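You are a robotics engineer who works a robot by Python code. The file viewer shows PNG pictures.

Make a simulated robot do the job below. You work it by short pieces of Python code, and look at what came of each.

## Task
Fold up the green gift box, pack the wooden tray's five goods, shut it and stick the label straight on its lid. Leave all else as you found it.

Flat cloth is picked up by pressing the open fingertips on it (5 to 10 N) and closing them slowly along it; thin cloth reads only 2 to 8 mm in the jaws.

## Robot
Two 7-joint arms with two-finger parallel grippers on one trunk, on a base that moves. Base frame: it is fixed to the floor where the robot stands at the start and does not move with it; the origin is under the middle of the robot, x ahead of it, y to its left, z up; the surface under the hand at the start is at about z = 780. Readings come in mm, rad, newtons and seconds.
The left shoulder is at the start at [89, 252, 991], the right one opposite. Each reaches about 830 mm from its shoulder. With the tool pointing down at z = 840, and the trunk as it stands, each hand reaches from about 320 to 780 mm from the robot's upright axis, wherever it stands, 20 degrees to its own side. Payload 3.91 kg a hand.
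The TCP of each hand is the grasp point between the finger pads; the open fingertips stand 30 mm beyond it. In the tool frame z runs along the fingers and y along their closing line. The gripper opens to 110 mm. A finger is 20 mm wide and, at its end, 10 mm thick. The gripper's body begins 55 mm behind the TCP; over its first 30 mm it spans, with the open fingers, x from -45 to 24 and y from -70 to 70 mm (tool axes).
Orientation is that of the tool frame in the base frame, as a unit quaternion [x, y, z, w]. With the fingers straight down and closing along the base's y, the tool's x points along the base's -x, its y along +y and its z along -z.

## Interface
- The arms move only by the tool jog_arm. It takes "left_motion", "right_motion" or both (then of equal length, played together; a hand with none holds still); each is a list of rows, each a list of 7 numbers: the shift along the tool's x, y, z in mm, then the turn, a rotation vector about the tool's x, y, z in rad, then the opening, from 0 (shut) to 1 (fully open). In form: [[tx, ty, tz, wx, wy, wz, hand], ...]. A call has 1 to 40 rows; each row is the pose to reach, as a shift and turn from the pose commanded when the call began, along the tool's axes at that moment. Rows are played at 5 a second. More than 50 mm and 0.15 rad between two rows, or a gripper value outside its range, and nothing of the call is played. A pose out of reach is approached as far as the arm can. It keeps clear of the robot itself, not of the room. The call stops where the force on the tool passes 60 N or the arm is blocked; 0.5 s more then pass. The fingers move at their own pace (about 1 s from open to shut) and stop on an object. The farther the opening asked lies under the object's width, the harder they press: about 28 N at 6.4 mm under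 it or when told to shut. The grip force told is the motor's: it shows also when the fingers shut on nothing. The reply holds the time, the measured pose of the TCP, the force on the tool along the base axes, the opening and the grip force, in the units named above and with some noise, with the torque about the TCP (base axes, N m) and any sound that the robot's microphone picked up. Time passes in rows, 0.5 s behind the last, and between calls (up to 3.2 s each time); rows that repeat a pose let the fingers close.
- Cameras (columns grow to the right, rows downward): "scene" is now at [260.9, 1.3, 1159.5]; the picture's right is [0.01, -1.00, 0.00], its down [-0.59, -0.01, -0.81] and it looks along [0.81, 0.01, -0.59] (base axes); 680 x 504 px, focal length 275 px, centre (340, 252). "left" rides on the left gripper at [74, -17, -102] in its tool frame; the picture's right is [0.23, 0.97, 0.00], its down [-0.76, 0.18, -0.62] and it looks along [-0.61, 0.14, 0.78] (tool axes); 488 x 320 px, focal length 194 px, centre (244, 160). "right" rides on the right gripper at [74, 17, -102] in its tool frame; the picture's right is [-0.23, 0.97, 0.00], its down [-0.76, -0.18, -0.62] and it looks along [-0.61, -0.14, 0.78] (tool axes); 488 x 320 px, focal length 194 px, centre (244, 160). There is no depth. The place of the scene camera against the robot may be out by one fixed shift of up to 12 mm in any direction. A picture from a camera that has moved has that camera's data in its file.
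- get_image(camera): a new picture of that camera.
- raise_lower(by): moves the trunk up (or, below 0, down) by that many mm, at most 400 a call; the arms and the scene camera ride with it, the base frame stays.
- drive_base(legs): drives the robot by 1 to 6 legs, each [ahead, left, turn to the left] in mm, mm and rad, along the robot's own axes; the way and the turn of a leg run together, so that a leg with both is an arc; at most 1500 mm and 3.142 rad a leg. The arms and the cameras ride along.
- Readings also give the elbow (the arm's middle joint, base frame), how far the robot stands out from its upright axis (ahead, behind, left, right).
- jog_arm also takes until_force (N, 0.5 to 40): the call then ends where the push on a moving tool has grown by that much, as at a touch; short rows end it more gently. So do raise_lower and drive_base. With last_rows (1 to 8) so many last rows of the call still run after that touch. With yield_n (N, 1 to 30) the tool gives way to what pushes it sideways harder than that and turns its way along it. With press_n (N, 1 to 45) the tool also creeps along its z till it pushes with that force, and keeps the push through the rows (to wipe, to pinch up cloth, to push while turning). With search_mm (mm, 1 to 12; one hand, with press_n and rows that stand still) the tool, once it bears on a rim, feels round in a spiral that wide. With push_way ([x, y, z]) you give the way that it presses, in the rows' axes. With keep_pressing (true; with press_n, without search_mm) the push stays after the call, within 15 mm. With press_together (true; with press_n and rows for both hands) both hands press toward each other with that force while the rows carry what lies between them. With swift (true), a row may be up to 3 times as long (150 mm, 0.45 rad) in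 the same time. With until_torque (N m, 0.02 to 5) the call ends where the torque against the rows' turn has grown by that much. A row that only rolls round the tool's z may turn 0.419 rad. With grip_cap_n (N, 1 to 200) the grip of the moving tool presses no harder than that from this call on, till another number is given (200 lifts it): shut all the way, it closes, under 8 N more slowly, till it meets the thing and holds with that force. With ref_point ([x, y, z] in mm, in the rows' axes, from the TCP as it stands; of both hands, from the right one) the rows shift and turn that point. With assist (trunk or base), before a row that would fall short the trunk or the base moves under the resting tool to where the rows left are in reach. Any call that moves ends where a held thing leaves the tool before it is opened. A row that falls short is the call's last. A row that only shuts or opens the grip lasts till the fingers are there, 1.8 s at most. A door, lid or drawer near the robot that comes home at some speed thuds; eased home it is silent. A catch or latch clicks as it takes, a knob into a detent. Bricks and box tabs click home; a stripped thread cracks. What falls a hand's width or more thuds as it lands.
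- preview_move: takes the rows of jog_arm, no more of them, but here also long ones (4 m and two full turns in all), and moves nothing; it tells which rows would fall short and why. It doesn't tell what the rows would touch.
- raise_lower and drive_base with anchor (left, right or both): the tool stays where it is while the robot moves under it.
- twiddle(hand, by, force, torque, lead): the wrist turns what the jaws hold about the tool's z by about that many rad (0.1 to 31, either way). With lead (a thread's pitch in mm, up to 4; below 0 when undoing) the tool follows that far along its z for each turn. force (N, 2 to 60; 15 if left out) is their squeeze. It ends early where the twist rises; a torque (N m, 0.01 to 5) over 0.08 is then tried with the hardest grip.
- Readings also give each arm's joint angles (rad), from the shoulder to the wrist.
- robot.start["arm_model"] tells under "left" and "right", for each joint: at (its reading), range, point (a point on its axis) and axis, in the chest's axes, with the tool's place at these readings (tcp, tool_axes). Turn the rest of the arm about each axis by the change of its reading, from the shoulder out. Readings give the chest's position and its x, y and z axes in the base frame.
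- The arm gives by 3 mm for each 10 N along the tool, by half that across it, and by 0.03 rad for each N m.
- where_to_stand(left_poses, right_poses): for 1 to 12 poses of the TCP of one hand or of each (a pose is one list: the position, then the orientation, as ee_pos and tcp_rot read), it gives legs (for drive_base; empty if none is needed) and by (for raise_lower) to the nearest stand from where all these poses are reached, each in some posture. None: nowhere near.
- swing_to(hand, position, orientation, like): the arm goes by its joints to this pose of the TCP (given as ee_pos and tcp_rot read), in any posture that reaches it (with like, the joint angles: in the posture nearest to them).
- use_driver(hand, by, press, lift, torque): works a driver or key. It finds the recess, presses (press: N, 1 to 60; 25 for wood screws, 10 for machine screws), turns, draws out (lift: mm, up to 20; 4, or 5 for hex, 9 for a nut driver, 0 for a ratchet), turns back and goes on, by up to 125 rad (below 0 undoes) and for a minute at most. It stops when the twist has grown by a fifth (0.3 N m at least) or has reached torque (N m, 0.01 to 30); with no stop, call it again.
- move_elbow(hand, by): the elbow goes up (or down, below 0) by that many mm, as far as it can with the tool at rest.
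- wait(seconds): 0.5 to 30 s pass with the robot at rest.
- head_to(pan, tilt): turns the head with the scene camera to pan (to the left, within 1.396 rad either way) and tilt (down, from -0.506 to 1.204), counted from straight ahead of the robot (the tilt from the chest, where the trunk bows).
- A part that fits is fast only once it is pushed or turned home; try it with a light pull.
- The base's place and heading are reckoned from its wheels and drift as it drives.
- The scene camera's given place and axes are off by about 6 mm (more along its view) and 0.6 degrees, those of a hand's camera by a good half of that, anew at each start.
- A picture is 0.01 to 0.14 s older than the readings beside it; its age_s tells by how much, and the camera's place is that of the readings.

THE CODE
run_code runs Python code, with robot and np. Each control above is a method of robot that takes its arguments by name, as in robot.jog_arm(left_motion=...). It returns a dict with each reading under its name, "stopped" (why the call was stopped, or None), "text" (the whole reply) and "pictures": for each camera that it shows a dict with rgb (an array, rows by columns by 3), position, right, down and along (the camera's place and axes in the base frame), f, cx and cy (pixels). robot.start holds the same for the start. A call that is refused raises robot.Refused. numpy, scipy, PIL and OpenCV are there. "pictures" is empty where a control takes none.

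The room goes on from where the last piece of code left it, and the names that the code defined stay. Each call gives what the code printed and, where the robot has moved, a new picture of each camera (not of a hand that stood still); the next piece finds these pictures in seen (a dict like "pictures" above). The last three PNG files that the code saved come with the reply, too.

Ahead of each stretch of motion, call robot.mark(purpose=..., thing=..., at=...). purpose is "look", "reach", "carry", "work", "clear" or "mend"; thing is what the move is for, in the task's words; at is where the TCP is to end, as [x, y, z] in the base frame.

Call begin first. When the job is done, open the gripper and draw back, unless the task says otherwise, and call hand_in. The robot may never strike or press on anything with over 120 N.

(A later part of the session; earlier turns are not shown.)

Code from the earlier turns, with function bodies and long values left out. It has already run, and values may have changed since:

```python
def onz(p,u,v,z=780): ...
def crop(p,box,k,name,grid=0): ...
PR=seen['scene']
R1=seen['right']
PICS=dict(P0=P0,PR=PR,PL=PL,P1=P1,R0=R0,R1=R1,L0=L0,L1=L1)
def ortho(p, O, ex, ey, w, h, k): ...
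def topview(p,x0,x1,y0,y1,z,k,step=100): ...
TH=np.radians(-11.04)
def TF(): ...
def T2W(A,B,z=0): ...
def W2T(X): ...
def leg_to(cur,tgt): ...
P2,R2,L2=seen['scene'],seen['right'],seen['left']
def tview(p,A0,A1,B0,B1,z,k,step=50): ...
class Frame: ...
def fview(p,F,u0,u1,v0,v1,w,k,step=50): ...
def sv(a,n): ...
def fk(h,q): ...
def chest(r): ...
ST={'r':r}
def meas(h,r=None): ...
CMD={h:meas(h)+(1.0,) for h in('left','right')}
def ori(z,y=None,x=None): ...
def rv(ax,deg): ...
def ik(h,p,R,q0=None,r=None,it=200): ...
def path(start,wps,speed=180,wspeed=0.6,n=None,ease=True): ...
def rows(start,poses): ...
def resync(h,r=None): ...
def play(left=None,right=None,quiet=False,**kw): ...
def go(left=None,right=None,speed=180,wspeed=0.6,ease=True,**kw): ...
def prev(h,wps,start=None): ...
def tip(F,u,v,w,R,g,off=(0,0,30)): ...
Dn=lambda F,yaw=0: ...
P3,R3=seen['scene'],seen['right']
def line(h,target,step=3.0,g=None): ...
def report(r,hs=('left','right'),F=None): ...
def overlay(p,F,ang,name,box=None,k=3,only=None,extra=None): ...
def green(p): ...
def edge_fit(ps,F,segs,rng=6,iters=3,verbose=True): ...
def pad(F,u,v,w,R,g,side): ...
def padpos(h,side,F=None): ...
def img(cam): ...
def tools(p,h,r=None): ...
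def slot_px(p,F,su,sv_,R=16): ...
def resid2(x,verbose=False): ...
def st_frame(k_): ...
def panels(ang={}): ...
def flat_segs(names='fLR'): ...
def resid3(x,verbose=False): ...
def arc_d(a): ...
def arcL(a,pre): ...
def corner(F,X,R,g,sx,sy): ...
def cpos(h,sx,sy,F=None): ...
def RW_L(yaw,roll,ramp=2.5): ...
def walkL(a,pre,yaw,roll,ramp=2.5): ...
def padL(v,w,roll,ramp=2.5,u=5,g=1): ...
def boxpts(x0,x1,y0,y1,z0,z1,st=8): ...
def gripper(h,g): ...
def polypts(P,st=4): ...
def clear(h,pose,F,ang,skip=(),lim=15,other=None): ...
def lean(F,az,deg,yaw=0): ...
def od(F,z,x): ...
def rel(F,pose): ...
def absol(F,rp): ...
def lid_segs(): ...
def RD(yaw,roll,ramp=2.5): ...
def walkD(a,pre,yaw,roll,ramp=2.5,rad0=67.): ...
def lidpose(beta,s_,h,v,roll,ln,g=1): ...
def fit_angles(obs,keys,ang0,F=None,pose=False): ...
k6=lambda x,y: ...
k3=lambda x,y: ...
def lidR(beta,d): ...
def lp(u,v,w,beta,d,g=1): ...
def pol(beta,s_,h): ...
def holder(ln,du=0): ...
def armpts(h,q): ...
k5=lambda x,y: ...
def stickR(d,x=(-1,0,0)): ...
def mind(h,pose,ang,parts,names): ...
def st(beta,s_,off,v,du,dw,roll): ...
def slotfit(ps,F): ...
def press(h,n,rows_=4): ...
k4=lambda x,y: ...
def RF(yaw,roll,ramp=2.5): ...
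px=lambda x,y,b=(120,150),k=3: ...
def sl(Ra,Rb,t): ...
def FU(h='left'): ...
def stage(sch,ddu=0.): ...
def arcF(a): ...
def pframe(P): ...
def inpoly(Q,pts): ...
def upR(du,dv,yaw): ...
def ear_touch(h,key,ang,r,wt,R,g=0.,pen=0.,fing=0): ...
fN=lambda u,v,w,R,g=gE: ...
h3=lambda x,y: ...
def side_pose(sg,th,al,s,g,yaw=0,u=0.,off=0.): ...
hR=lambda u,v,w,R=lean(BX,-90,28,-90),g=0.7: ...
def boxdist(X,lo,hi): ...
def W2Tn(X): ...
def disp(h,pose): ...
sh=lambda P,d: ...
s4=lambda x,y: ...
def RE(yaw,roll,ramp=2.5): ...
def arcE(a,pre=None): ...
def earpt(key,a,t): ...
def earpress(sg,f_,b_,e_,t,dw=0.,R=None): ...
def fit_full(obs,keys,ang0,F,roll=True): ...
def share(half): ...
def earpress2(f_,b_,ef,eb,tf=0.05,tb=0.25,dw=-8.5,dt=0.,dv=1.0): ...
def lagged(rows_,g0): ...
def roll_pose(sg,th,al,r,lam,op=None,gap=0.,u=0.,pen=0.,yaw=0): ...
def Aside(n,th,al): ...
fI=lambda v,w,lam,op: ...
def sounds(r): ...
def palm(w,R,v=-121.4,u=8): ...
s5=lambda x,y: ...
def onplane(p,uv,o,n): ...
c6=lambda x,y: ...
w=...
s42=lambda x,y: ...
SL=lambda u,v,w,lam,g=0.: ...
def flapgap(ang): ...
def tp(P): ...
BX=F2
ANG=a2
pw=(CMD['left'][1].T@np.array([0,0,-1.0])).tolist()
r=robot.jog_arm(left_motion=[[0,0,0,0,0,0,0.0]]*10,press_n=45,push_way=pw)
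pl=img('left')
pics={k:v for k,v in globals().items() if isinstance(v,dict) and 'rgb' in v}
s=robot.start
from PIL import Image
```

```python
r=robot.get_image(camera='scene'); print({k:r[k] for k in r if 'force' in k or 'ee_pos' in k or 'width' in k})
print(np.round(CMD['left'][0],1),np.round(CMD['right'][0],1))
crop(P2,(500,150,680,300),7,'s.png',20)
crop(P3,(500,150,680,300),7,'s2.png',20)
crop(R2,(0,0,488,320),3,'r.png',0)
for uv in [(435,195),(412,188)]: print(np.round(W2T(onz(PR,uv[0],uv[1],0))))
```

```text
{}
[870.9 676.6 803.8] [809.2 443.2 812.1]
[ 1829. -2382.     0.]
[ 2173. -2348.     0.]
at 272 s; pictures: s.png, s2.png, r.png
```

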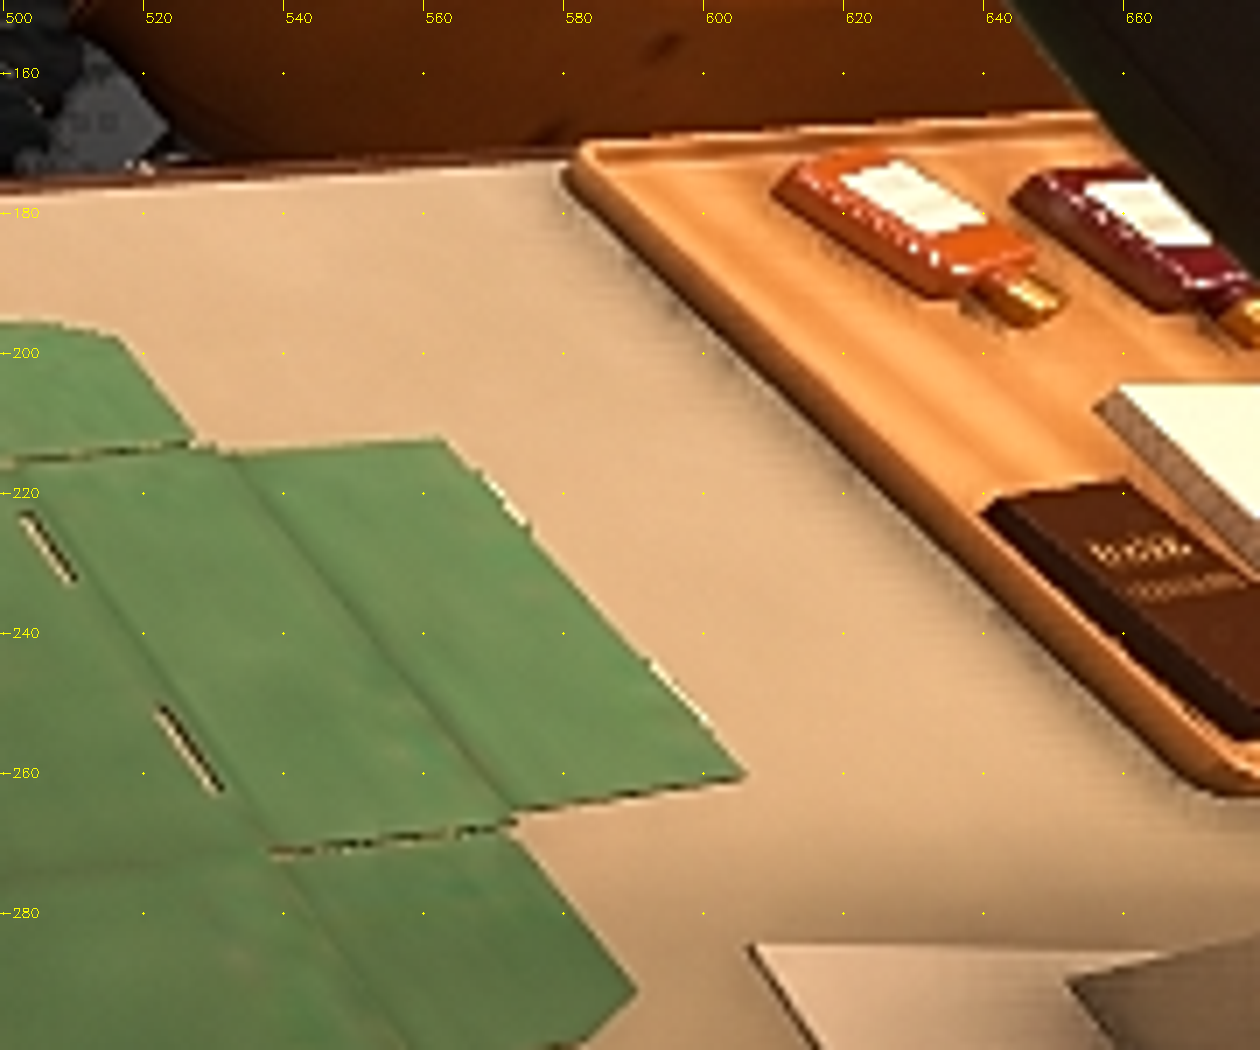

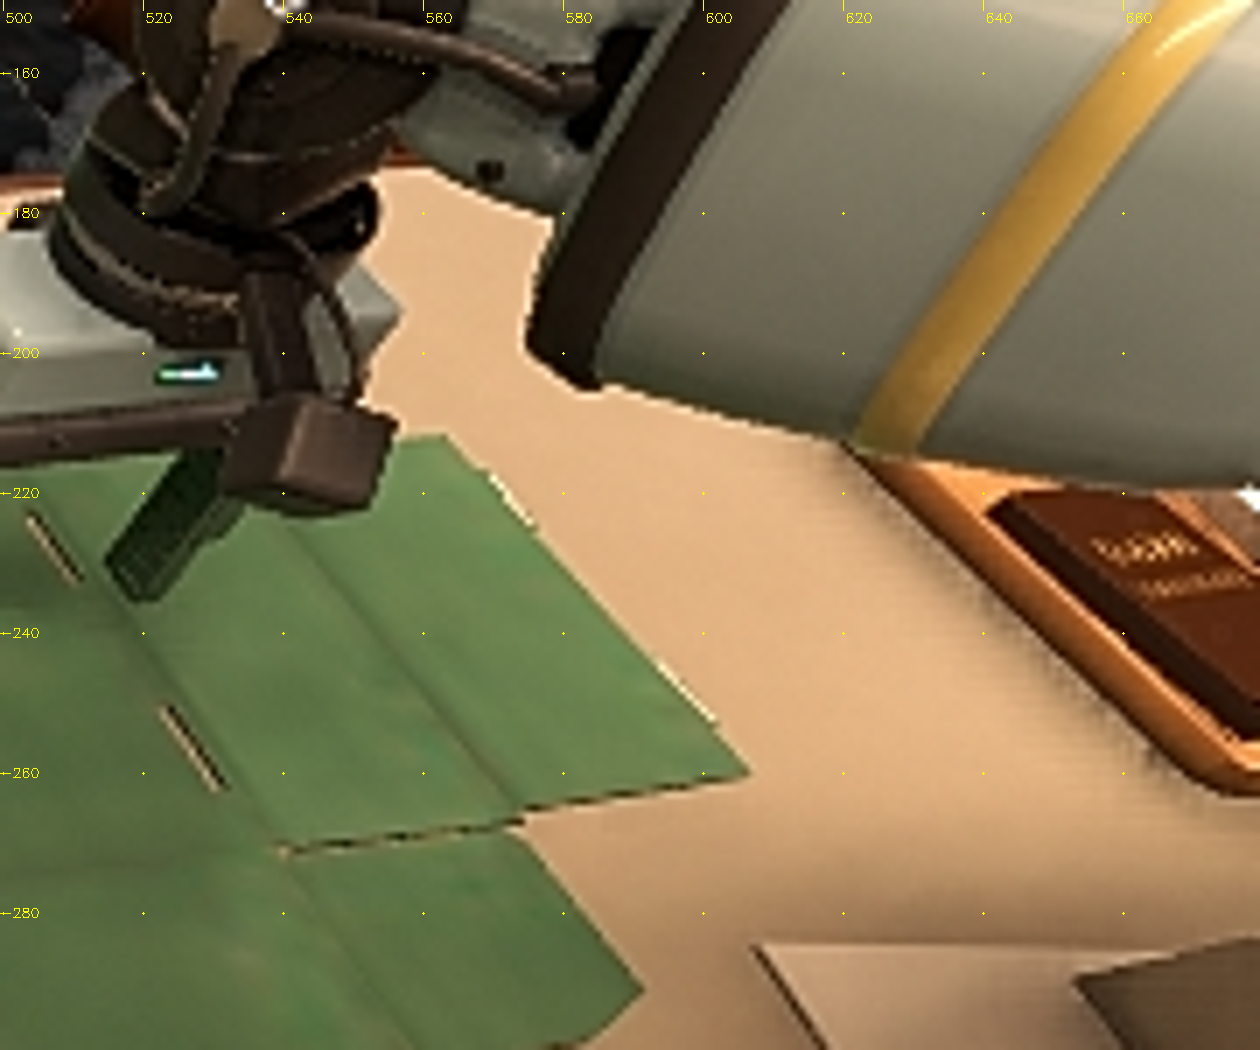

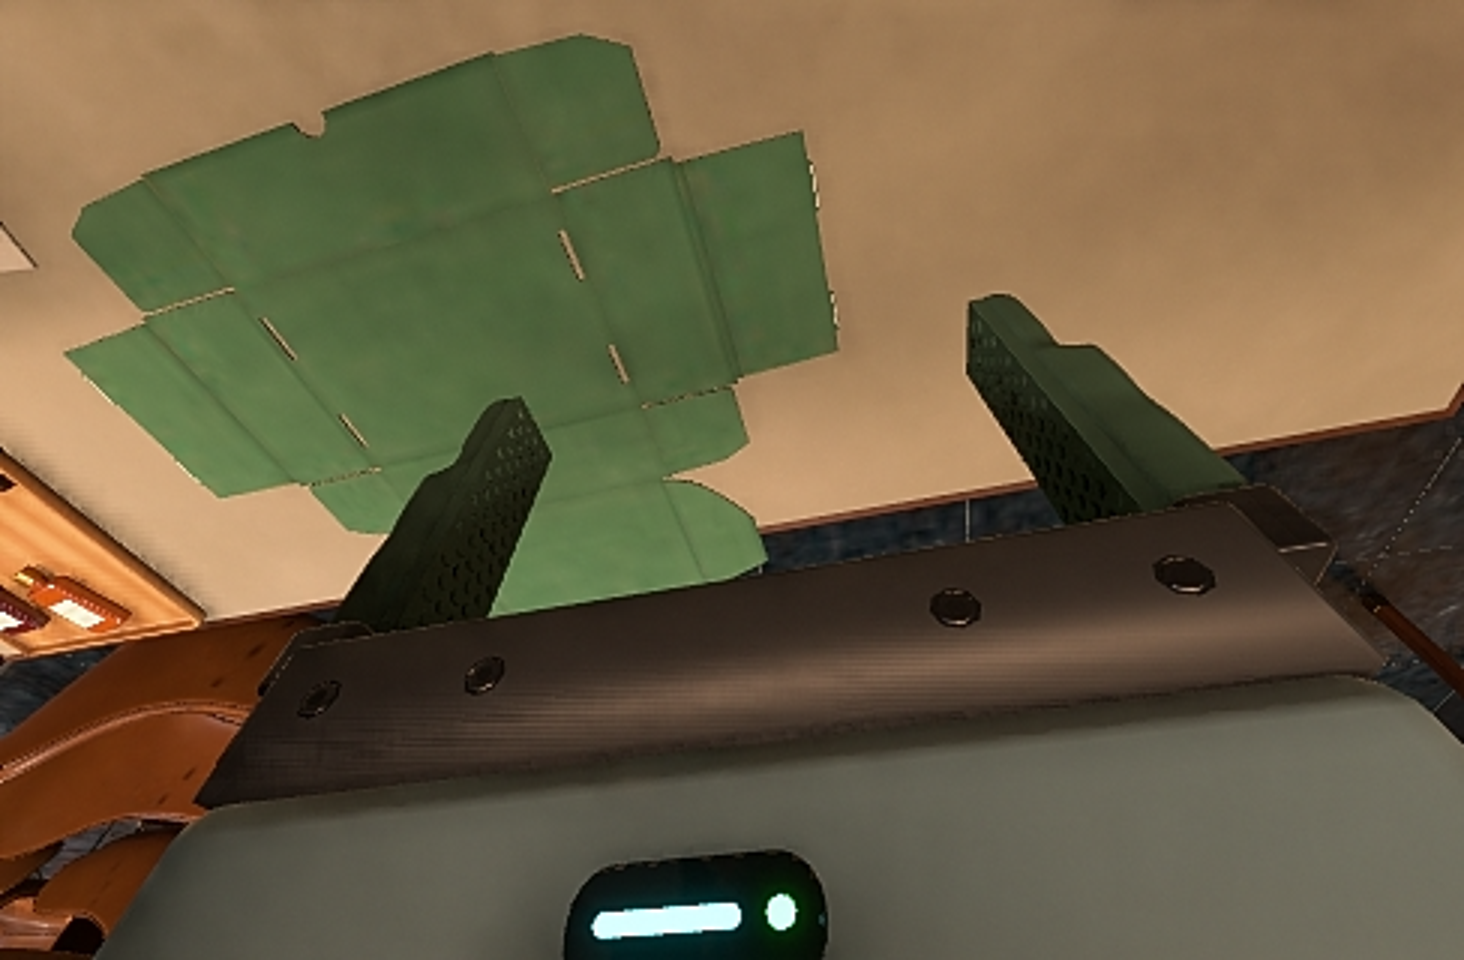

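```python
from scipy.spatial.transform import Rotation as Rot
from scipy.optimize import least_squares
AM=robot.start['arm_model']
def fk2(h,q,ch):
    m=AM[h]; Rr=np.eye(3); t=np.zeros(3); pts=[]; axs=[]
    for i in range(7):
        a=np.array(m['axis'][i]); p=np.array(m['point'][i])
        pts.append(Rr@p+t); axs.append(Rr@a)
        Ri=Rot.from_rotvec(a/np.linalg.norm(a)*(q[i]-m['at'][i])).as_matrix()
        t=Rr@(p-Ri@p)+t; Rr=Rr@Ri
    tcp=Rr@np.array(m['tcp'])+t; Rt=Rr@np.array(m['tool_axes']).T
    cp,cR=ch
    return np.array([cp+cR@p for p in pts]), cp+cR@tcp, cR@Rt, np.array([cR@a for a in axs])
def chest(r=None):
    r=r or ST['r']; return np.array(r['chest position']),np.array(r['chest axes']).T
def qof(h): return np.array(ST['r'][h+'_joint angles'])
pts,tc,Rt,_=fk2('right',qof('right'),chest()); print(np.round(pts),tc,ST['r']['right_ee_pos'],ST['r']['right_elbow'])
def ik2(h,p,R,q0,ch,ez=None,n=40):
    rg=np.array(AM[h]['range']); q=np.array(q0,float)
    for it in range(n):
        pts,tc,Rt,ax=fk2(h,q,ch)
        e=np.r_[(p-tc)/300,Rot.from_matrix(R@Rt.T).as_rotvec()]
        J=np.array([np.r_[np.cross(ax[i],tc-pts[i])/300,ax[i]] for i in range(7)]).T
        if ez is not None:
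            J=np.vstack([J,[0.3*np.cross(ax[i],pts[3]-pts[i])[2]/300 if i<3 else 0 for i in range(7)]]); e=np.r_[e,0.3*(ez-pts[3][2])/300]
        if np.abs(e).max()<3e-4: break
        dq=J.T@np.linalg.solve(J@J.T+1e-3*np.eye(len(e)),e)
        dq*=min(1,0.3/np.abs(dq).max())
        q=np.clip(q+dq,rg[:,0]+0.02,rg[:,1]-0.02)
    pts,tc,Rt,ax=fk2(h,q,ch)
    return q,np.linalg.norm(p-tc),np.degrees(np.linalg.norm(Rot.from_matrix(R@Rt.T).as_rotvec())),pts
CARD=np.array([T2W(A0+(258-A0)*t,B,780+265*t) for A0 in(117,313) for t in np.linspace(0,1,14) for B in np.linspace(70,505,23)])
def segd(P,a,b):
    d=b-a; t=np.clip((P-a)@d/(d@d),0,1); return np.linalg.norm(P-a-t[:,None]*d,axis=1).min()
def cardclear(pts,tc,R):
    return [round(x) for x in (segd(CARD,pts[1],pts[3])-65,segd(CARD,pts[3],pts[5])-68,segd(CARD,pts[5],tc+R@np.array([0,0,-70]))-75,segd(CARD,tc+R@np.array([74,17,-102]),tc+R@np.array([20,0,-110]))-35,segd(CARD,tc+R@np.array([0,-60,30]),tc+R@np.array([0,60,30]))-12)]
print(cardclear(pts,tc,Rt))
def quat(R): return Rot.from_matrix(R).as_quat().tolist()
TF=Frame(T2W(0,0,780),np.radians(-11.04))
G=[(620,190),(610,100),(490,150),(430,250),(430,690)]
w=robot.where_to_stand(right_poses=[[*T2W(a_,b_,815),*quat(Dn(TF,0))] for a_,b_ in G])
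print(w['text'] if 'text' in w else w)
```

```text
[[ 422.  370. 1131.]
 [ 410.  302. 1131.]
 [ 492.  250. 1108.]
 [ 698.  156. 1046.]
 [ 730.  251. 1022.]
 [ 737.  457.  993.]
 [ 757.  453.  942.]] [806.2 443.6 816.4] [806.6, 442.6, 815.5] [701.8, 155.1, 1049.1]
[166, 163, 458, 500, 461]
Traceback (most recent call last):
  File "code159", line 41, in <module>
    w=robot.where_to_stand(right_poses=[[*T2W(a_,b_,815),*quat(Dn(TF,0))] for a_,b_ in G])
                                          ~~~^^^^^^^^^^^
  File "code13", line 6, in T2W
    a,b=TF(); return TO+A*a+B*b+np.array([0,0,z])
        ~~^^
TypeError: 'Frame' object is not callable
at 272 s; pictures: none, as the robot has not moved
```

```python
TFR=TF
print(TH)
_th=TH if abs(TH)<3.2 else np.radians(TH)
def TF(): 
    t=TH if abs(TH)<3.2 else np.radians(TH)
    return np.array([np.cos(t),np.sin(t),0]),np.array([-np.sin(t),np.cos(t),0])
print(W2T(np.array([0,0,0.])), W2T(T2W(100,200,780)))
import types,builtins
def names(c):
    s=set(c.co_names)
    for k in c.co_consts:
        if isinstance(k,types.CodeType): s|=names(k)
    return s
used={}
for k,v in list(globals().items()):
    if isinstance(v,types.FunctionType) and v.__globals__ is globals():
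        for n_ in names(v.__code__):
            if n_ in globals() and n_ not in('np','robot'): used.setdefault(n_,[]).append(k)
print({k:v for k,v in used.items() if not isinstance(globals()[k],(types.ModuleType,))})
w_=robot.where_to_stand(right_poses=[[*map(float,T2W(a_,b_,815)),*quat(Dn(TFR,0))] for a_,b_ in G])
print(w_['text'] if 'text' in w_ else w_)
```

```text
-0.19268434942017396
[-418.6  448.1    0. ] [100. 200. 780.]
{'ray': ['onz', 'tri', 'tri_res'], 'proj': ['tri', 'tri_res', 'ortho', 'overlay', 'edge_fit', 'slot_px', 'resid2', 'fit_angles', 'fit_full'], 'line': ['crop'], 'crop': ['crop', 'overlay'], 'sift': ['feats'], 'tri': ['match'], 'feats': ['match'], 'Rot': ['corr', 'fk', 'meas', 'rv', 'ik', 'path', 'rows', 'play', 'sl', 'fk2', 'ik2', 'quat'], 'T': ['corr', 'fk', 'chest', 'ik', 'path', 'rows', 'resync', 'report', 'play', '_rep', 'panels', 'overlay', 'edge_fit', 'clear', 'rel', 'armpts', 'mind', 'press', 'FU', 'ear_touch', 'disp', 'share', 'fk2', 'ik2'], 'man': ['resid'], 'rays': ['resid'], 'CAMOF': ['resid'], 'corr': ['resid', 'cal', 'resid2', 'resid3'], 'tri_res': ['resid'], 'grp': ['resid'], 'PICS': ['resid'], 'CAL': ['cal'], 'ortho': ['topview', 'tview', 'fview', 'slot_px'], 'TH': ['TF', 'edge_fit', 'slotfit'], 'TF': ['T2W', 'W2T', 'tview'], 'TO': ['T2W', 'W2T'], 'T2W': ['tview', 'W2Tn'], 'p': ['fview', 'tip', 'edge_fit', 'pad', 'slot_px', 'resid2', 'st_frame', 'corner', 'absol', 'fit_angles', 'slotfit', 'side_pose', 'fit_full'], 'd': ['fview', 'slot_px', 'arc_d', 'arcL', 'RW_L', 'lean', 'RD', 'holder', 'RF', 'RE', 'earpress2'], 'AM': ['fk', 'ik', 'fk2', 'ik2'], 'ST': ['chest', 'meas', 'ik', 'resync', 'play', 'padpos', 'cpos', 'armpts', 'FU', 'share', 'qof'], 'fk': ['ik', 'armpts'], 'least_squares': ['ik', 'edge_fit', 'fit_angles', 'slotfit', 'fit_full'],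 'chest': ['ik', 'armpts'], 'x': ['ik', 'edge_fit', 'st_frame', 'fit_angles', 'slotfit', 'fit_full'], 'r_': ['ik', 'path', 'edge_fit', 'gripper', 'slotfit', 'ear_touch', 'ik2'], 'PchipInterpolator': ['path'], 'Slerp': ['path', 'sl'], 'meas': ['resync', 'report', 'play', '_rep', 'padpos', 'tools', 'cpos'], 'CMD': ['resync', 'play', 'go', 'prev', 'line', 'press'], 'W2T': ['report', '_rep', 'edge_fit', 'slotfit'], 'R': ['report', 'Dn', '_rep', 'overlay', 'edge_fit', 'od', 'rel', 'absol', 'lidR', 'stickR', 'f', 'FU', 'ear_touch', 'upR', 'share'], 'BX': ['report', '_rep', 'padpos', 'resid3', 'arc_d', 'arcL', 'cpos', 'RW_L', 'walkL', 'padL', 'RD', 'walkD', 'lidpose', 'fit_angles', 'lidR', 'lp', 'holder', 'stickR', 'st', 'mind', 'RF', 'FU', 'stage', 'ear_touch', 'upR', 'fN', 'side_pose', 'hR', 'RE', 'earpress', 'tp', 'share', 'earpress2', 'roll_pose', 'fI', 'palm', 'SL'], 'resync': ['play'], 'report': ['play'], 'rows': ['play', 'prev'], 'play': ['go', 'press', 'stage'], 'path': ['go', 'line'], 'ori': ['Dn', 'od', 'lidR', 'stickR', 'f'], 'rv': ['Dn', 'panels', 'RW_L', 'lean', 'RD', 'holder', 'st', 'RF', 'f', 'upR', 'RE', 'fit_full', 'earpress2'], 'HU': ['panels'], 'HV': ['panels'], 'sv': ['overlay'], 'panels': ['overlay', 'clear', 'fit_angles', 'mind', 'ear_touch', 'earpt', 'fit_full', 'flapgap'], 'o': ['overlay', 'edge_fit', 'slotfit'], 'green': ['edge_fit'], 'map_coordinates': ['edge_fit'], 'Frame': ['edge_fit', 'resid2', 'st_frame', 'fit_angles', 'slotfit', 'fit_full'], 'yaw': ['edge_fit', 'resid2', 'st_frame', 'fit_angles', 'slotfit', 'fit_full'], 'cal': ['img'], 'states': ['resid2', 'st_frame'], 'CI': ['resid2', 'resid3'], 'resid': ['resid2'], 'SO': ['resid2'], 'FING': ['resid2'], 'sol': ['st_frame'], 'EXTRA': ['resid3'], 'resid2': ['resid3'], 'onz': ['resid3', 'slotfit'],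 'rad': ['arc_d'], 'a0': ['arc_d'], 'ARC': ['arcL'], 'Dn': ['RW_L', 'lean', 'RD', 'RF', 'upR', 'RE', 'earpress', 'earpress2'], 'corner': ['walkL', 'walkD', 'stage'], 'RW_L': ['walkL', 'padL'], 'c0': ['walkL', 'walkD'], 'pad': ['padL', 'lidpose', 'lp'], 'c_': ['gripper', 'polypts', 'ear_touch'], 'boxpts': ['gripper'], 'gripper': ['clear', 'mind', 'ear_touch', 'disp'], 'polypts': ['clear', 'mind'], 'cKDTree': ['clear', 'mind'], 'RD': ['walkD', 'lidpose'], 'lidR': ['lp'], 'Rm': ['holder'], 'edge': ['holder'], 'pol': ['st'], 'stickR': ['st'], 'tip': ['st', 'ear_touch', 'fN', 'hR', 'earpress', 'earpress2', 'roll_pose', 'fI', 'palm', 'SL'], 'TREE': ['mind'], 'slot_px': ['slotfit'], 'E0': ['arcF', 'stage'], 'vF': ['arcF'], 'cpos': ['stage'], 'FU': ['stage', 'share'], 'RF': ['stage'], 'arcF': ['stage'], 'inpoly': ['ear_touch'], 'pframe': ['ear_touch'], 'lean': ['side_pose', 'roll_pose', 'fI', 'SL'], 'dcor': ['hR'], 'W2Tn': ['disp'], 'boxdist': ['disp'], 'E1': ['arcE'], 'uE': ['arcE'], 'earpt': ['earpress', 'earpress2'], 'fk2': ['ik2'], 'CARD': ['cardclear'], 'segd': ['cardclear'], 'names': ['names']}
legs: [[150.0, -525.0, 0.0], [0.0, 0.0, 0.262]]
by: 0.0
at 274 s; pictures: scene
```

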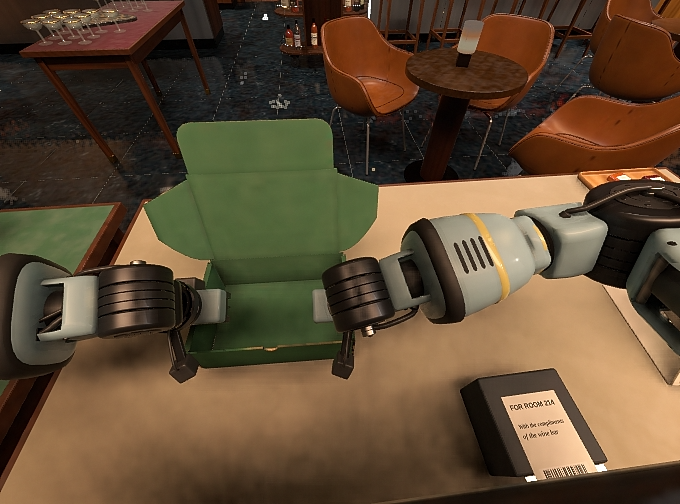

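```python
seenr={}
def scan(v,k,depth=0):
    if isinstance(v,dict):
        if 'chest position' in v:
            x,y,hd=v.get('robot x, y, heading',[0,0,0]); cp=np.array(v['chest position']); ax=np.array(v['chest axes'])
            ah=(cp[0]-x)*np.cos(hd)+(cp[1]-y)*np.sin(hd)
            seenr[k]=(round(cp[2]),round(ah),round(np.degrees(np.arcsin(-ax[0][2])),1),v.get('stands out'),v.get('trunk travel left (down, up)'))
        elif depth<2:
            for kk,vv in v.items(): scan(vv,k+'.'+str(kk),depth+1)
    elif isinstance(v,(list,tuple)) and depth<2 and len(v)<50:
        for i,vv in enumerate(v): scan(vv,k+'.%d'%i,depth+1)
for k,v in list(globals().items()):
    if k!='seenr': scan(v,k)
scan(robot.start,'start')
for k,v in sorted(seenr.items(),key=lambda t:t[1][0]): print(k,v)
print(type(PICS), {k:(np.round(W2T(np.array(v['position']))),np.round(v['along'],2)) for k,v in PICS.items()} if isinstance(PICS,dict) else len(PICS))
print(W2T(np.array([393.4,561.1,0])))
print([k for k in robot.start if k not in('pictures',)])
print(robot.start['text'][:3000])
```

```text
s (1004, 74, np.float64(36.2), [535.0, 321.0, 581.0, 427.0], [-250.0, 264.0])
start (1004, 74, np.float64(36.2), [535.0, 321.0, 581.0, 427.0], [-250.0, 264.0])
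ST.r (1140, 45, np.float64(27.1), [466.0, 295.0, 560.0, 405.0], [-394.0, 120.0])
<class 'dict'> {'P0': (array([-163.,  499., 1160.]), array([ 0.8,  0. , -0.6])), 'PR': (array([-176.,  419., 1168.]), array([ 0.6, -0.6, -0.5])), 'PL': (array([-209.,  571., 1174.]), array([ 0.6,  0.7, -0.5])), 'P1': (array([-281.,  437., 1453.]), array([ 0.8, -0.3, -0.4])), 'R0': (array([   4.,  456., 1054.]), array([ 0.6, -0.1, -0.8])), 'R1': (array([   4.,  457., 1304.]), array([ 0.6, -0.1, -0.8])), 'L0': (array([-107.,  765., 1093.]), array([ 0.6,  0.1, -0.8])), 'L1': (array([-107.,  767., 1342.]), array([ 0.6,  0.1, -0.8]))}
[-139.9 1074.2    0. ]
['stopped', 'text', 'clock', 'left_ee_pos', 'left_tcp_rot', 'left_ft_force', 'left_torque', 'left_grip_width', 'left_grasp_force', 'left_joint angles', 'left_elbow', 'right_ee_pos', 'right_tcp_rot', 'right_ft_force', 'right_torque', 'right_grip_width', 'right_grasp_force', 'right_joint angles', 'right_elbow', 'trunk travel left (down, up)', 'robot x, y, heading', 'stands out', 'chest position', 'chest axes', 'head pan, tilt', 'arm_model']
clock: 0.0
left_ee_pos: [439.6, 269.4, 990.7]
left_tcp_rot: [0.0, 1.0, 0.001, 0.0]
left_ft_force: [0.2, 0.4, 1.0]
left_torque: [0.0, 0.02, 0.0]
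left_grip_width: 110.1
left_grasp_force: 0.1
left_joint angles: [2.381, 0.949, -1.173, 1.993, 1.915, -2.011, 1.145]
left_elbow: [297.2, 506.3, 1042.1]
right_ee_pos: [491.0, -89.9, 950.5]
right_tcp_rot: [-0.001, 1.0, 0.0, 0.001]
right_ft_force: [0.5, -0.7, -0.2]
right_torque: [-0.02, 0.04, -0.01]
right_grip_width: 110.0
right_grasp_force: 0.0
right_joint angles: [2.215, 0.396, -1.127, 1.747, -1.475, 2.011, -1.768]
right_elbow: [409.2, -354.7, 1007.8]
trunk travel left (down, up): [-250.0, 264.0]
robot x, y, heading: [-1.2, 3.1, 0.0]
stands out: [535.0, 321.0, 581.0, 427.0]
chest position: [72.5, -0.7, 1003.7]
chest axes: [[0.8068, 0.0, -0.5908], [0.0, 1.0, 0.0], [0.5908, 0.0, 0.8068]]
head pan, tilt: [0.012, 0.634]
at 274 s; pictures: none, as the robot has not moved
```

```python
def chest_at(A,B,hd,z):
    xs=np.interp(z,[1004,1140,1200,1258],[73,45,36,25]); t=np.interp(z,[1004,1140,1200,1258],[36.2,27.1,21,12])
    Rz=rv(np.array([0,0,1.]),hd+np.degrees(TH)); Rc=Rz@rv(np.array([0,1.,0]),t)
    return T2W(A,B,z)+Rz@np.array([xs,0,0]),Rc
def swivel(ch,p,R,h='right'):
    sh_=ch[0]+ch[1]@np.array([20,-252 if h=='right' else 252,0]); wr=p-190*R[:,2]
    d=wr-sh_; L=np.linalg.norm(d); a_,b_=334.,308.6
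    if L>a_+b_-3: return L,None
    x=(a_*a_-b_*b_+L*L)/(2*L); rr=np.sqrt(a_*a_-x*x); e=d/L
    side=np.cross(e,[0,0,1.]); side/=np.linalg.norm(side); up=np.cross(side,e)
    if h=='left': side=-side
    out=[]
    for sw in (0,20,40):
        el=sh_+x*e+rr*(np.cos(np.radians(sw))*side+np.sin(np.radians(sw))*up)
        out.append(round(min(segd(CARD,sh_,el)-65,segd(CARD,el,wr)-68)))
    return L,out
GG=[(620,190),(610,100),(490,150),(430,250),(420,90),(420,600),(400,770)]
for z in (1140,1200,1250):
  for A,B,hd in [(-60,550,15),(-100,450,0),(-100,450,15),(-100,450,30),(-120,380,30),(-120,450,45),(-100,520,30)]:
    ch=chest_at(A,B,hd,z); o_=[]
    for a_,b_ in GG:
        L,c=swivel(ch,T2W(a_,b_,815),Dn(TFR,0)); o_.append(f"{L:.0f}:{c}")
    print(z,A,B,hd,' '.join(o_).replace(', ',','))
```

```text
1140 -60 550 15 584:[-29,6,33] 601:[-32,-1,25] 475:[-48,2,52] 392:[-61,4,49] 442:[-40,-21,11] 467:[-20,24,59] 572:[-24,9,38]
1140 -100 450 0 669:None 667:None 544:[-24,1,33] 487:[-50,0,35] 486:[-5,4,17] 622:[-50,-27,-12] 731:None
1140 -100 450 15 608:[-30,-2,21] 610:[-33,-5,19] 486:[-1,25,60] 424:[-24,21,58] 435:[1,12,29] 560:[-29,11,45] 675:None
1140 -100 450 30 559:[-25,13,40] 568:[-30,9,39] 443:[-2,30,71] 372:[-20,29,69] 401:[-9,6,29] 495:[-17,21,53] 612:[-27,-3,18]
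1140 -120 380 30 574:[-25,10,36] 571:[-23,9,38] 450:[18,42,72] 395:[-10,31,74] 395:[19,32,46] 557:[-22,13,43] 681:None
1140 -120 450 45 547:[-25,14,42] 566:[-30,10,39] 440:[-32,13,65] 357:[-52,15,61] 410:[-34,-14,18] 444:[-13,25,54] 557:[-16,14,40]
1140 -100 520 30 572:[-28,9,37] 592:[-31,3,29] 466:[-51,3,54] 381:[-60,4,51] 436:[-43,-23,11] 450:[-17,25,58] 556:[-19,13,42]
1200 -60 550 15 607:[6,35,59] 623:[3,26,45] 501:[-35,19,65] 423:[-41,18,59] 469:[-43,-12,21] 494:[16,61,87] 595:[7,38,64]
1200 -100 450 0 691:None 689:None 569:[-27,9,42] 514:[-35,11,42] 513:[-10,4,22] 643:None 749:None
1200 -100 450 15 631:[4,21,36] 633:[1,18,32] 513:[-4,34,70] 454:[-22,33,65] 463:[-2,15,36] 584:[1,39,51] 695:None
1200 -100 450 30 582:[11,46,73] 590:[4,40,68] 470:[-2,42,84] 403:[-18,42,77] 429:[-10,13,39] 521:[20,59,87] 635:[-12,3,14]
1200 -120 380 30 597:[11,41,66] 594:[7,39,66] 477:[29,61,93] 425:[10,57,83] 424:[18,35,53] 582:[10,44,63] 702:None
1200 -120 450 45 569:[11,49,78] 586:[4,42,71] 464:[-25,30,79] 387:[-36,30,71] 434:[-35,-4,29] 473:[27,66,96] 582:[19,49,73]
1200 -100 520 30 595:[7,40,67] 613:[3,31,55] 491:[-35,20,68] 411:[-42,19,61] 461:[-46,-12,22] 478:[20,64,93] 580:[14,46,73]
1250 -60 550 15 632:[34,52,67] 648:None 529:[-15,32,72] 455:[-25,27,63] 497:[-40,-5,27] 524:[41,78,84] 620:[16,40,61]
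1250 -100 450 0 716:None 713:None 597:[-14,17,43] 543:[-21,17,43] 542:[-16,4,23] 666:None 769:None
1250 -100 450 15 657:None 657:None 542:[-1,40,76] 485:[-11,39,67] 493:[-6,17,39] 610:[11,31,41] 717:None
1250 -100 450 30 608:[39,68,92] 615:[32,60,84] 499:[3,51,92] 436:[-8,50,80] 459:[-11,17,44] 550:[46,80,82] 660:None
1250 -120 380 30 622:[39,61,80] 619:[32,58,80] 506:[28,65,98] 458:[12,61,84] 455:[16,37,56] 608:[27,45,52] 725:None
1250 -120 450 45 592:[39,74,102] 608:[32,64,91] 491:[-11,43,88] 419:[-18,41,77] 461:[-31,4,36] 504:[56,93,97] 609:[38,63,82]
1250 -100 520 30 619:[35,61,83] 636:[35,48,61] 518:[-15,34,76] 443:[-25,29,66] 488:[-41,-4,28] 509:[47,85,91] 606:[31,57,79]
at 274 s; pictures: none, as the robot has not moved
```

```python
def wts(right=None,left=None):
    kw={}
    if right: kw['right_poses']=[[*map(float,p),*quat(R)] for p,R in right]
    if left: kw['left_poses']=[[*map(float,p),*quat(R)] for p,R in left]
    w_=robot.where_to_stand(**kw); legs=w_.get('legs')
    if legs is None: return w_['text']
    x,y,hd=ST['r']['robot x, y, heading']
    for l in legs:
        x+=l[0]*np.cos(hd)-l[1]*np.sin(hd); y+=l[0]*np.sin(hd)+l[1]*np.cos(hd); hd+=l[2]
    return np.round(W2T(np.array([x,y,0]))[:2]).tolist(),round(np.degrees(hd-TH)),w_.get('by')
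D0=Dn(TFR,0)
for A_ in (650,720,800,900,1000):
    print(A_,wts(right=[(T2W(A_,700,815),D0)]), wts(right=[(T2W(A_,700,815),D0)],left=[(T2W(A_,1200,815),D0)]))
Ru=rv(TFR.d(0,1,0),-120)@D0
for A_ in (450,550,650,750):
    print('high',A_,wts(right=[(T2W(A_,700,1750),Ru)],left=[(T2W(A_,1200,1750),Ru)]))
```

```text
650 ([10.0, 1076.0], 16, 0.0) ([985.0, 1087.0], 1, 100.0)
720 ([985.0, 1087.0], 1, 100.0) ([985.0, 1087.0], 1, 100.0)
800 ([985.0, 1087.0], 1, 100.0) ([987.0, 937.0], 1, 100.0)
900 ([985.0, 1087.0], 1, 100.0) ([987.0, 937.0], 1, 100.0)
1000 ([985.0, 1087.0], 1, 100.0) ([1062.0, 938.0], 1, -300.0)
high 450 ([-64.0, 1000.0], 1, 100.0)
high 550 ([-64.0, 1000.0], 1, 100.0)
high 650 legs: None
by: None
high 750 legs: None
by: None
at 277 s; pictures: scene
```

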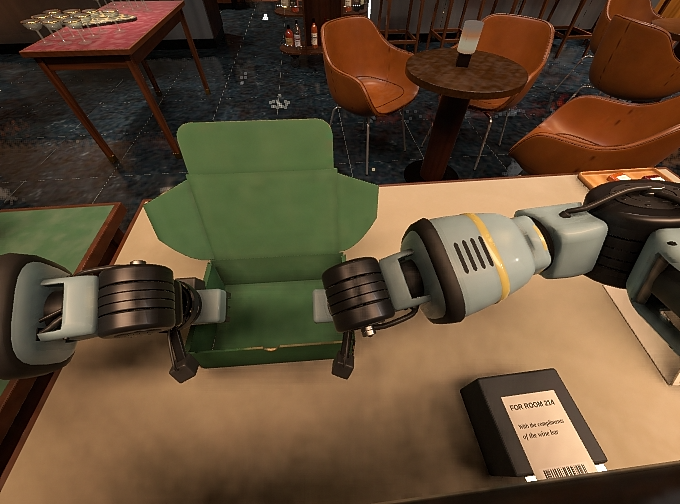

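```python
for A_,z_ in ((620,1750),(680,1750),(640,1700),(720,1650)):
    print('high',A_,z_,wts(right=[(T2W(A_,800,z_),Ru)]))
print(wts(right=[(T2W(a_,b_,815),D0) for a_,b_ in [(620,190),(610,100),(430,250),(400,770)]]+[(T2W(200,300,1800),Ru)]))
print(wts(right=[(T2W(a_,b_,815),D0) for a_,b_ in [(620,190),(610,100),(430,250),(400,770)]]+[(T2W(400,300,1850),Ru)]))
```

```text
high 620 1750 ([-139.0, 999.0], 61, 100.0)
high 680 1750 ([-139.0, 999.0], 61, 100.0)
high 640 1700 ([-138.0, 924.0], 61, 100.0)
high 720 1650 ([10.0, 1076.0], 16, 0.0)
legs: None
by: None
legs: None
by: None
at 278 s; pictures: scene
```

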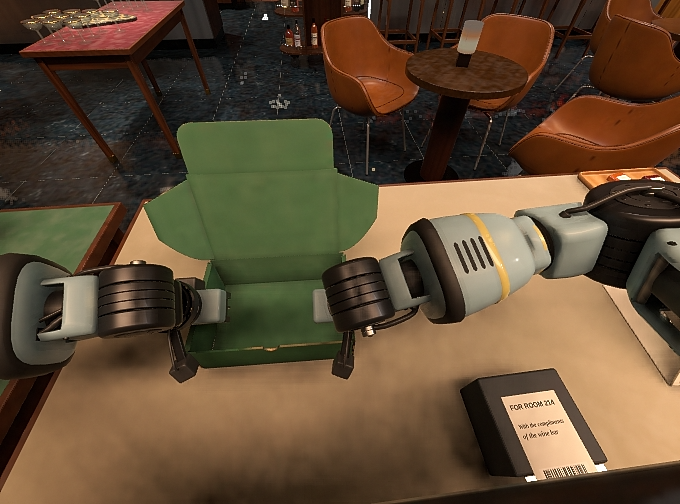

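```python
def RB(ah,lf,z,r=None):
    x,y,hd=(r or ST['r'])['robot x, y, heading']; return np.array([x+ah*np.cos(hd)-lf*np.sin(hd),y+ah*np.sin(hd)+lf*np.cos(hd),z])
UP=np.array([0,0,1.])
pR,RR,_=CMD['right']
Rtop=Dn(TFR,-27)
print(np.round(Rtop,2), np.round(rv(UP,-27)@Dn(TFR,0),2))
Rtop=rv(UP,-27)@Dn(TFR,0)
wR=[(pR+UP*6,RR,0.27),(pR+UP*50,RR,0.3),(pR+UP*115-BX.d(0,1,0)*8,sl(RR,Rtop,0.25),0.4),(RB(400,-230,1075),Rtop,0.7)]
q=qof('right')
for P_ in wR:
    q,e1,e2,pts=ik2('right',P_[0],P_[1],q,chest()); print(np.round(q,2),round(e1),round(e2),np.round(W2T(pts[3])),cardclear(pts,P_[0],P_[1]))
prev('right',wR)
```

```text
[[-0.8  0.6  0. ]
 [ 0.6  0.8  0. ]
 [ 0.   0.  -1. ]] [[-0.8  0.6  0. ]
 [ 0.6  0.8  0. ]
 [ 0.   0.  -1. ]]
[ 1.8  0.4 -1.8  2.  -2.3  1.5 -1.4] 0 0 [ 237.  735. 1047.] [166, 163, 459, 500, 461]
[ 1.9  0.4 -1.7  2.1 -2.2  1.6 -1.4] 0 0 [ 242.  733. 1071.] [165, 162, 459, 499, 461]
[ 1.9  0.4 -1.6  2.1 -1.9  1.6 -1.3] 0 0 [ 244.  725. 1102.] [163, 160, 452, 495, 453]
[ 2.1  0.9 -1.2  2.1 -1.3  1.9 -1.4] 0 0 [ 153.  579. 1162.] [109, 106, 283, 345, 279]
right every row is in reach
at 278 s; pictures: scene
```

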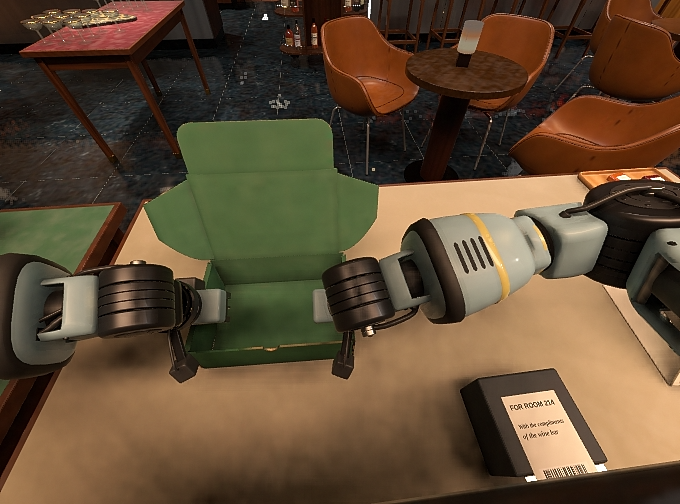

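```python
import inspect
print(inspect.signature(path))
robot.mark(purpose='clear',thing='green gift box',at=[float(x) for x in wR[-1][0]])
pLh,RLh,_=CMD['left']
rr_=[(pR+UP*4,RR,0.27),(pR+UP*8,RR,0.27)]
save=CMD['right']; CMD['right']=rr_[-1]
try:
    rest=path('right',wR[1:],200,0.6)
except Exception as e:
    print(e); rest=None
CMD['right']=save
print(None if rest is None else len(rest))
```

```text
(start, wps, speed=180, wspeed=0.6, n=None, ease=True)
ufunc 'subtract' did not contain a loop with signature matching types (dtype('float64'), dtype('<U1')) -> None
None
at 278 s; pictures: none, as the robot has not moved
```

```python
rest=path(rr_[-1],wR[1:],200,0.6)
rowsR=rr_+list(rest)
rowsL=[(pLh+UP*1.0,RLh,0.0)]*len(rowsR)
print(len(rowsR))
robot.mark(purpose='clear',thing='green gift box',at=[float(x) for x in wR[-1][0]])
r=play(left=rowsL,right=rowsR,grip_cap_n=200)
print(FU('left'),sounds(r))
ps=img('scene'); overlay(ps,BX,ANG,'s.png',(130,100,400,400),4)
```

```text
12
  !! off right 12.6 0.029
 left: tcp[  7.1 120.9  36.3] tip[ 18.6 120.9   8.6] F[-6.   7.7 41. ] T[0.22, 1.65, -0.02] w9.1 g28.2 q[1.77, 0.88, -1.76, 2.2, 0.8, -1.3, 1.44] elbT[ 144.7 1566.3 1066. ]
 right: tcp[ -41.2 -315.5  287.9] tip[ -40.4 -315.3  257.9] F[-0.4  0.2  0. ] T[0.02, -0.01, -0.02] w76.9 g0.1 q[2.16, 0.96, -1.29, 2.2, -1.31, 1.82, -1.39] elbT[ 142.6  564.7 1168.7]
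[-6.   7.7 41. ] []
at 282 s; pictures: scene, right, s.png
```

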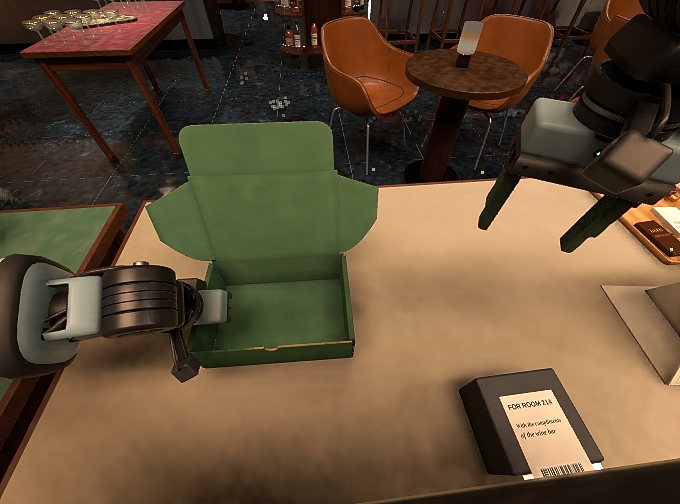

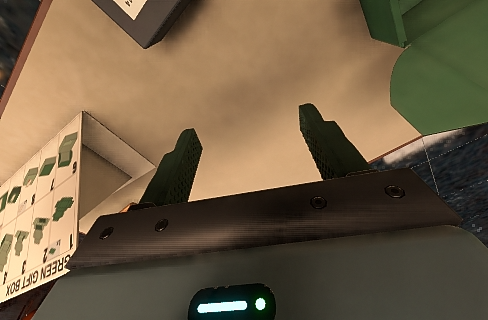

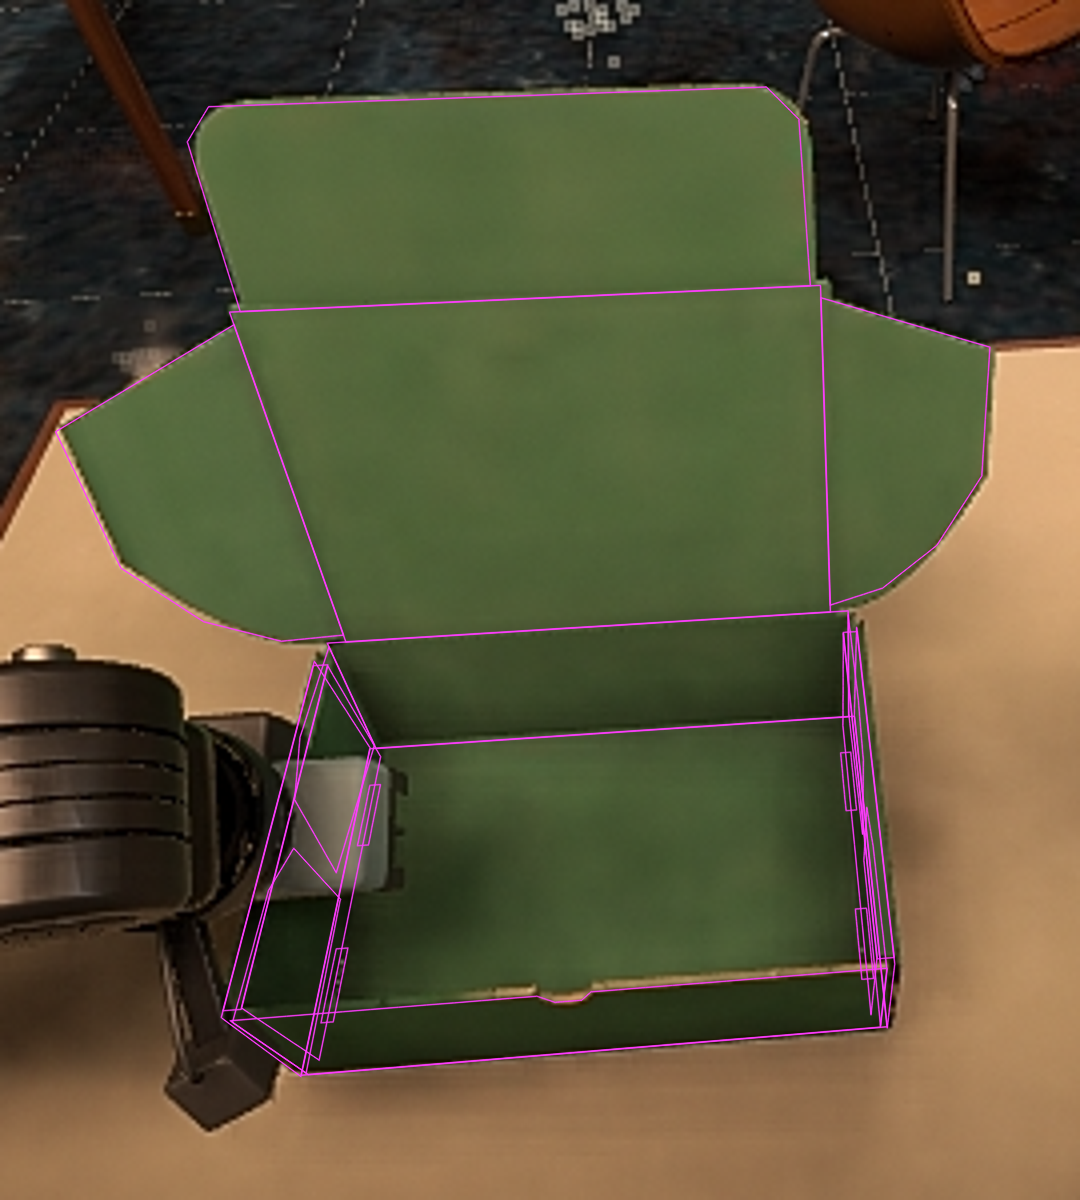

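```python
def after(r):
    ST['r']=r
    for h in('left','right'):
        g_=CMD[h][2]; resync(h); CMD[h]=(CMD[h][0],CMD[h][1],g_)
    print('stopped:',r['stopped'],sounds(r),'| robot',np.round(W2T(np.array([*r['robot x, y, heading'][:2],0]))[:2]),round(np.degrees(r['robot x, y, heading'][2]-TH),1),'chest',np.round(W2T(np.array(r['chest position']))),round(np.degrees(np.arcsin(-r['chest axes'][0][2])),1),r['trunk travel left (down, up)'],r['stands out'])
    for h in('left','right'): print(h,'tcpT',np.round(W2T(np.array(r[h+'_ee_pos']))),'F',r[h+'_ft_force'],'T',r[h+'_torque'],'w',r[h+'_grip_width'],'elb',np.round(W2T(np.array(r[h+'_elbow']))),np.round(r[h+'_joint angles'],2))
pm,Rm_=meas('left')
GRIPL=(Rm_.T@(BX.o-pm),Rm_.T@BX.R)   # box frame in the left tool frame
robot.mark(purpose='carry',thing='green gift box',at=[float(x) for x in pm+UP*47])
r=robot.raise_lower(by=60); after(r)
ps=img('scene')
pm,Rm_=meas('left'); print(np.round(Rm_@GRIPL[0]+pm),np.round(Rm_@GRIPL[1],3))
```

```text
stopped: None [] | robot [-140. 1074.] 0.7 chest [-115. 1073. 1207.] 19.3 [-458.0, 56.0] [469.0, 280.0, 545.0, 562.0]
left tcpT [ 306. 1281.  859.] F [-0.4, -0.2, -0.8] T [0.15, 0.02, -0.04] w 9.1 elb [  71. 1543. 1016.] [ 1.   0.8 -1.1  2.1  0.6 -1.5  1.1]
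right tcpT [ 255.  845. 1125.] F [0.4, 0.0, 0.2] T [-0.02, 0.02, -0.05] w 76.9 elb [ 146.  590. 1179.] [ 1.7  0.8 -1.   2.1 -1.4  2.  -1.4]
[841. 562. 822.] [[ 1.   0.2 -0. ]
 [-0.2  1.   0. ]
 [ 0.   0.   1. ]]
at 283 s; pictures: scene, right, left
```

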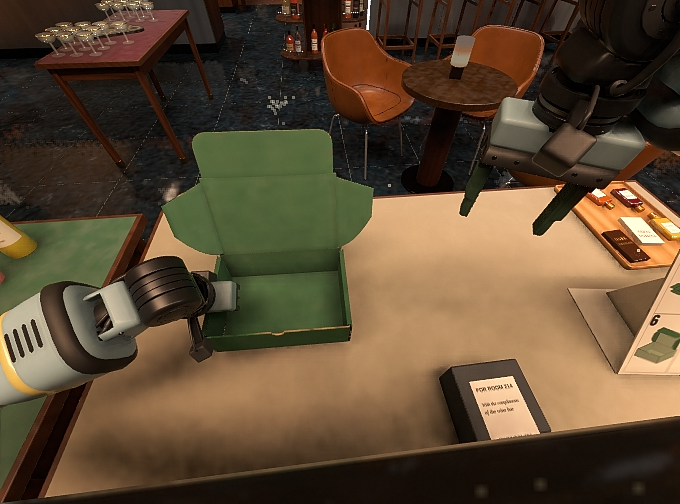

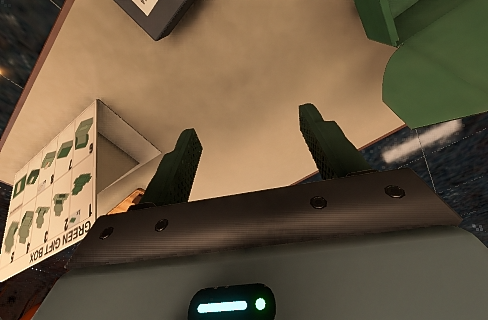

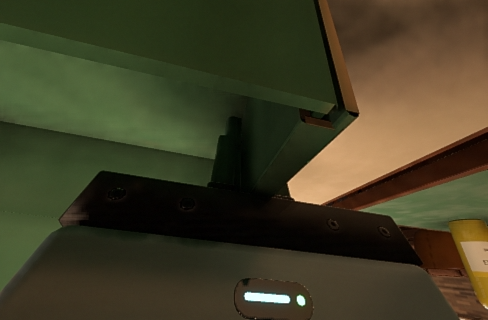

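```python
crop(ps,(545,170,680,280),9,'s.png',10)
tview(ps,320,720,-20,380,795,2.5)
P_tray1=ps
```

```text
at 283 s; pictures: s.png
```

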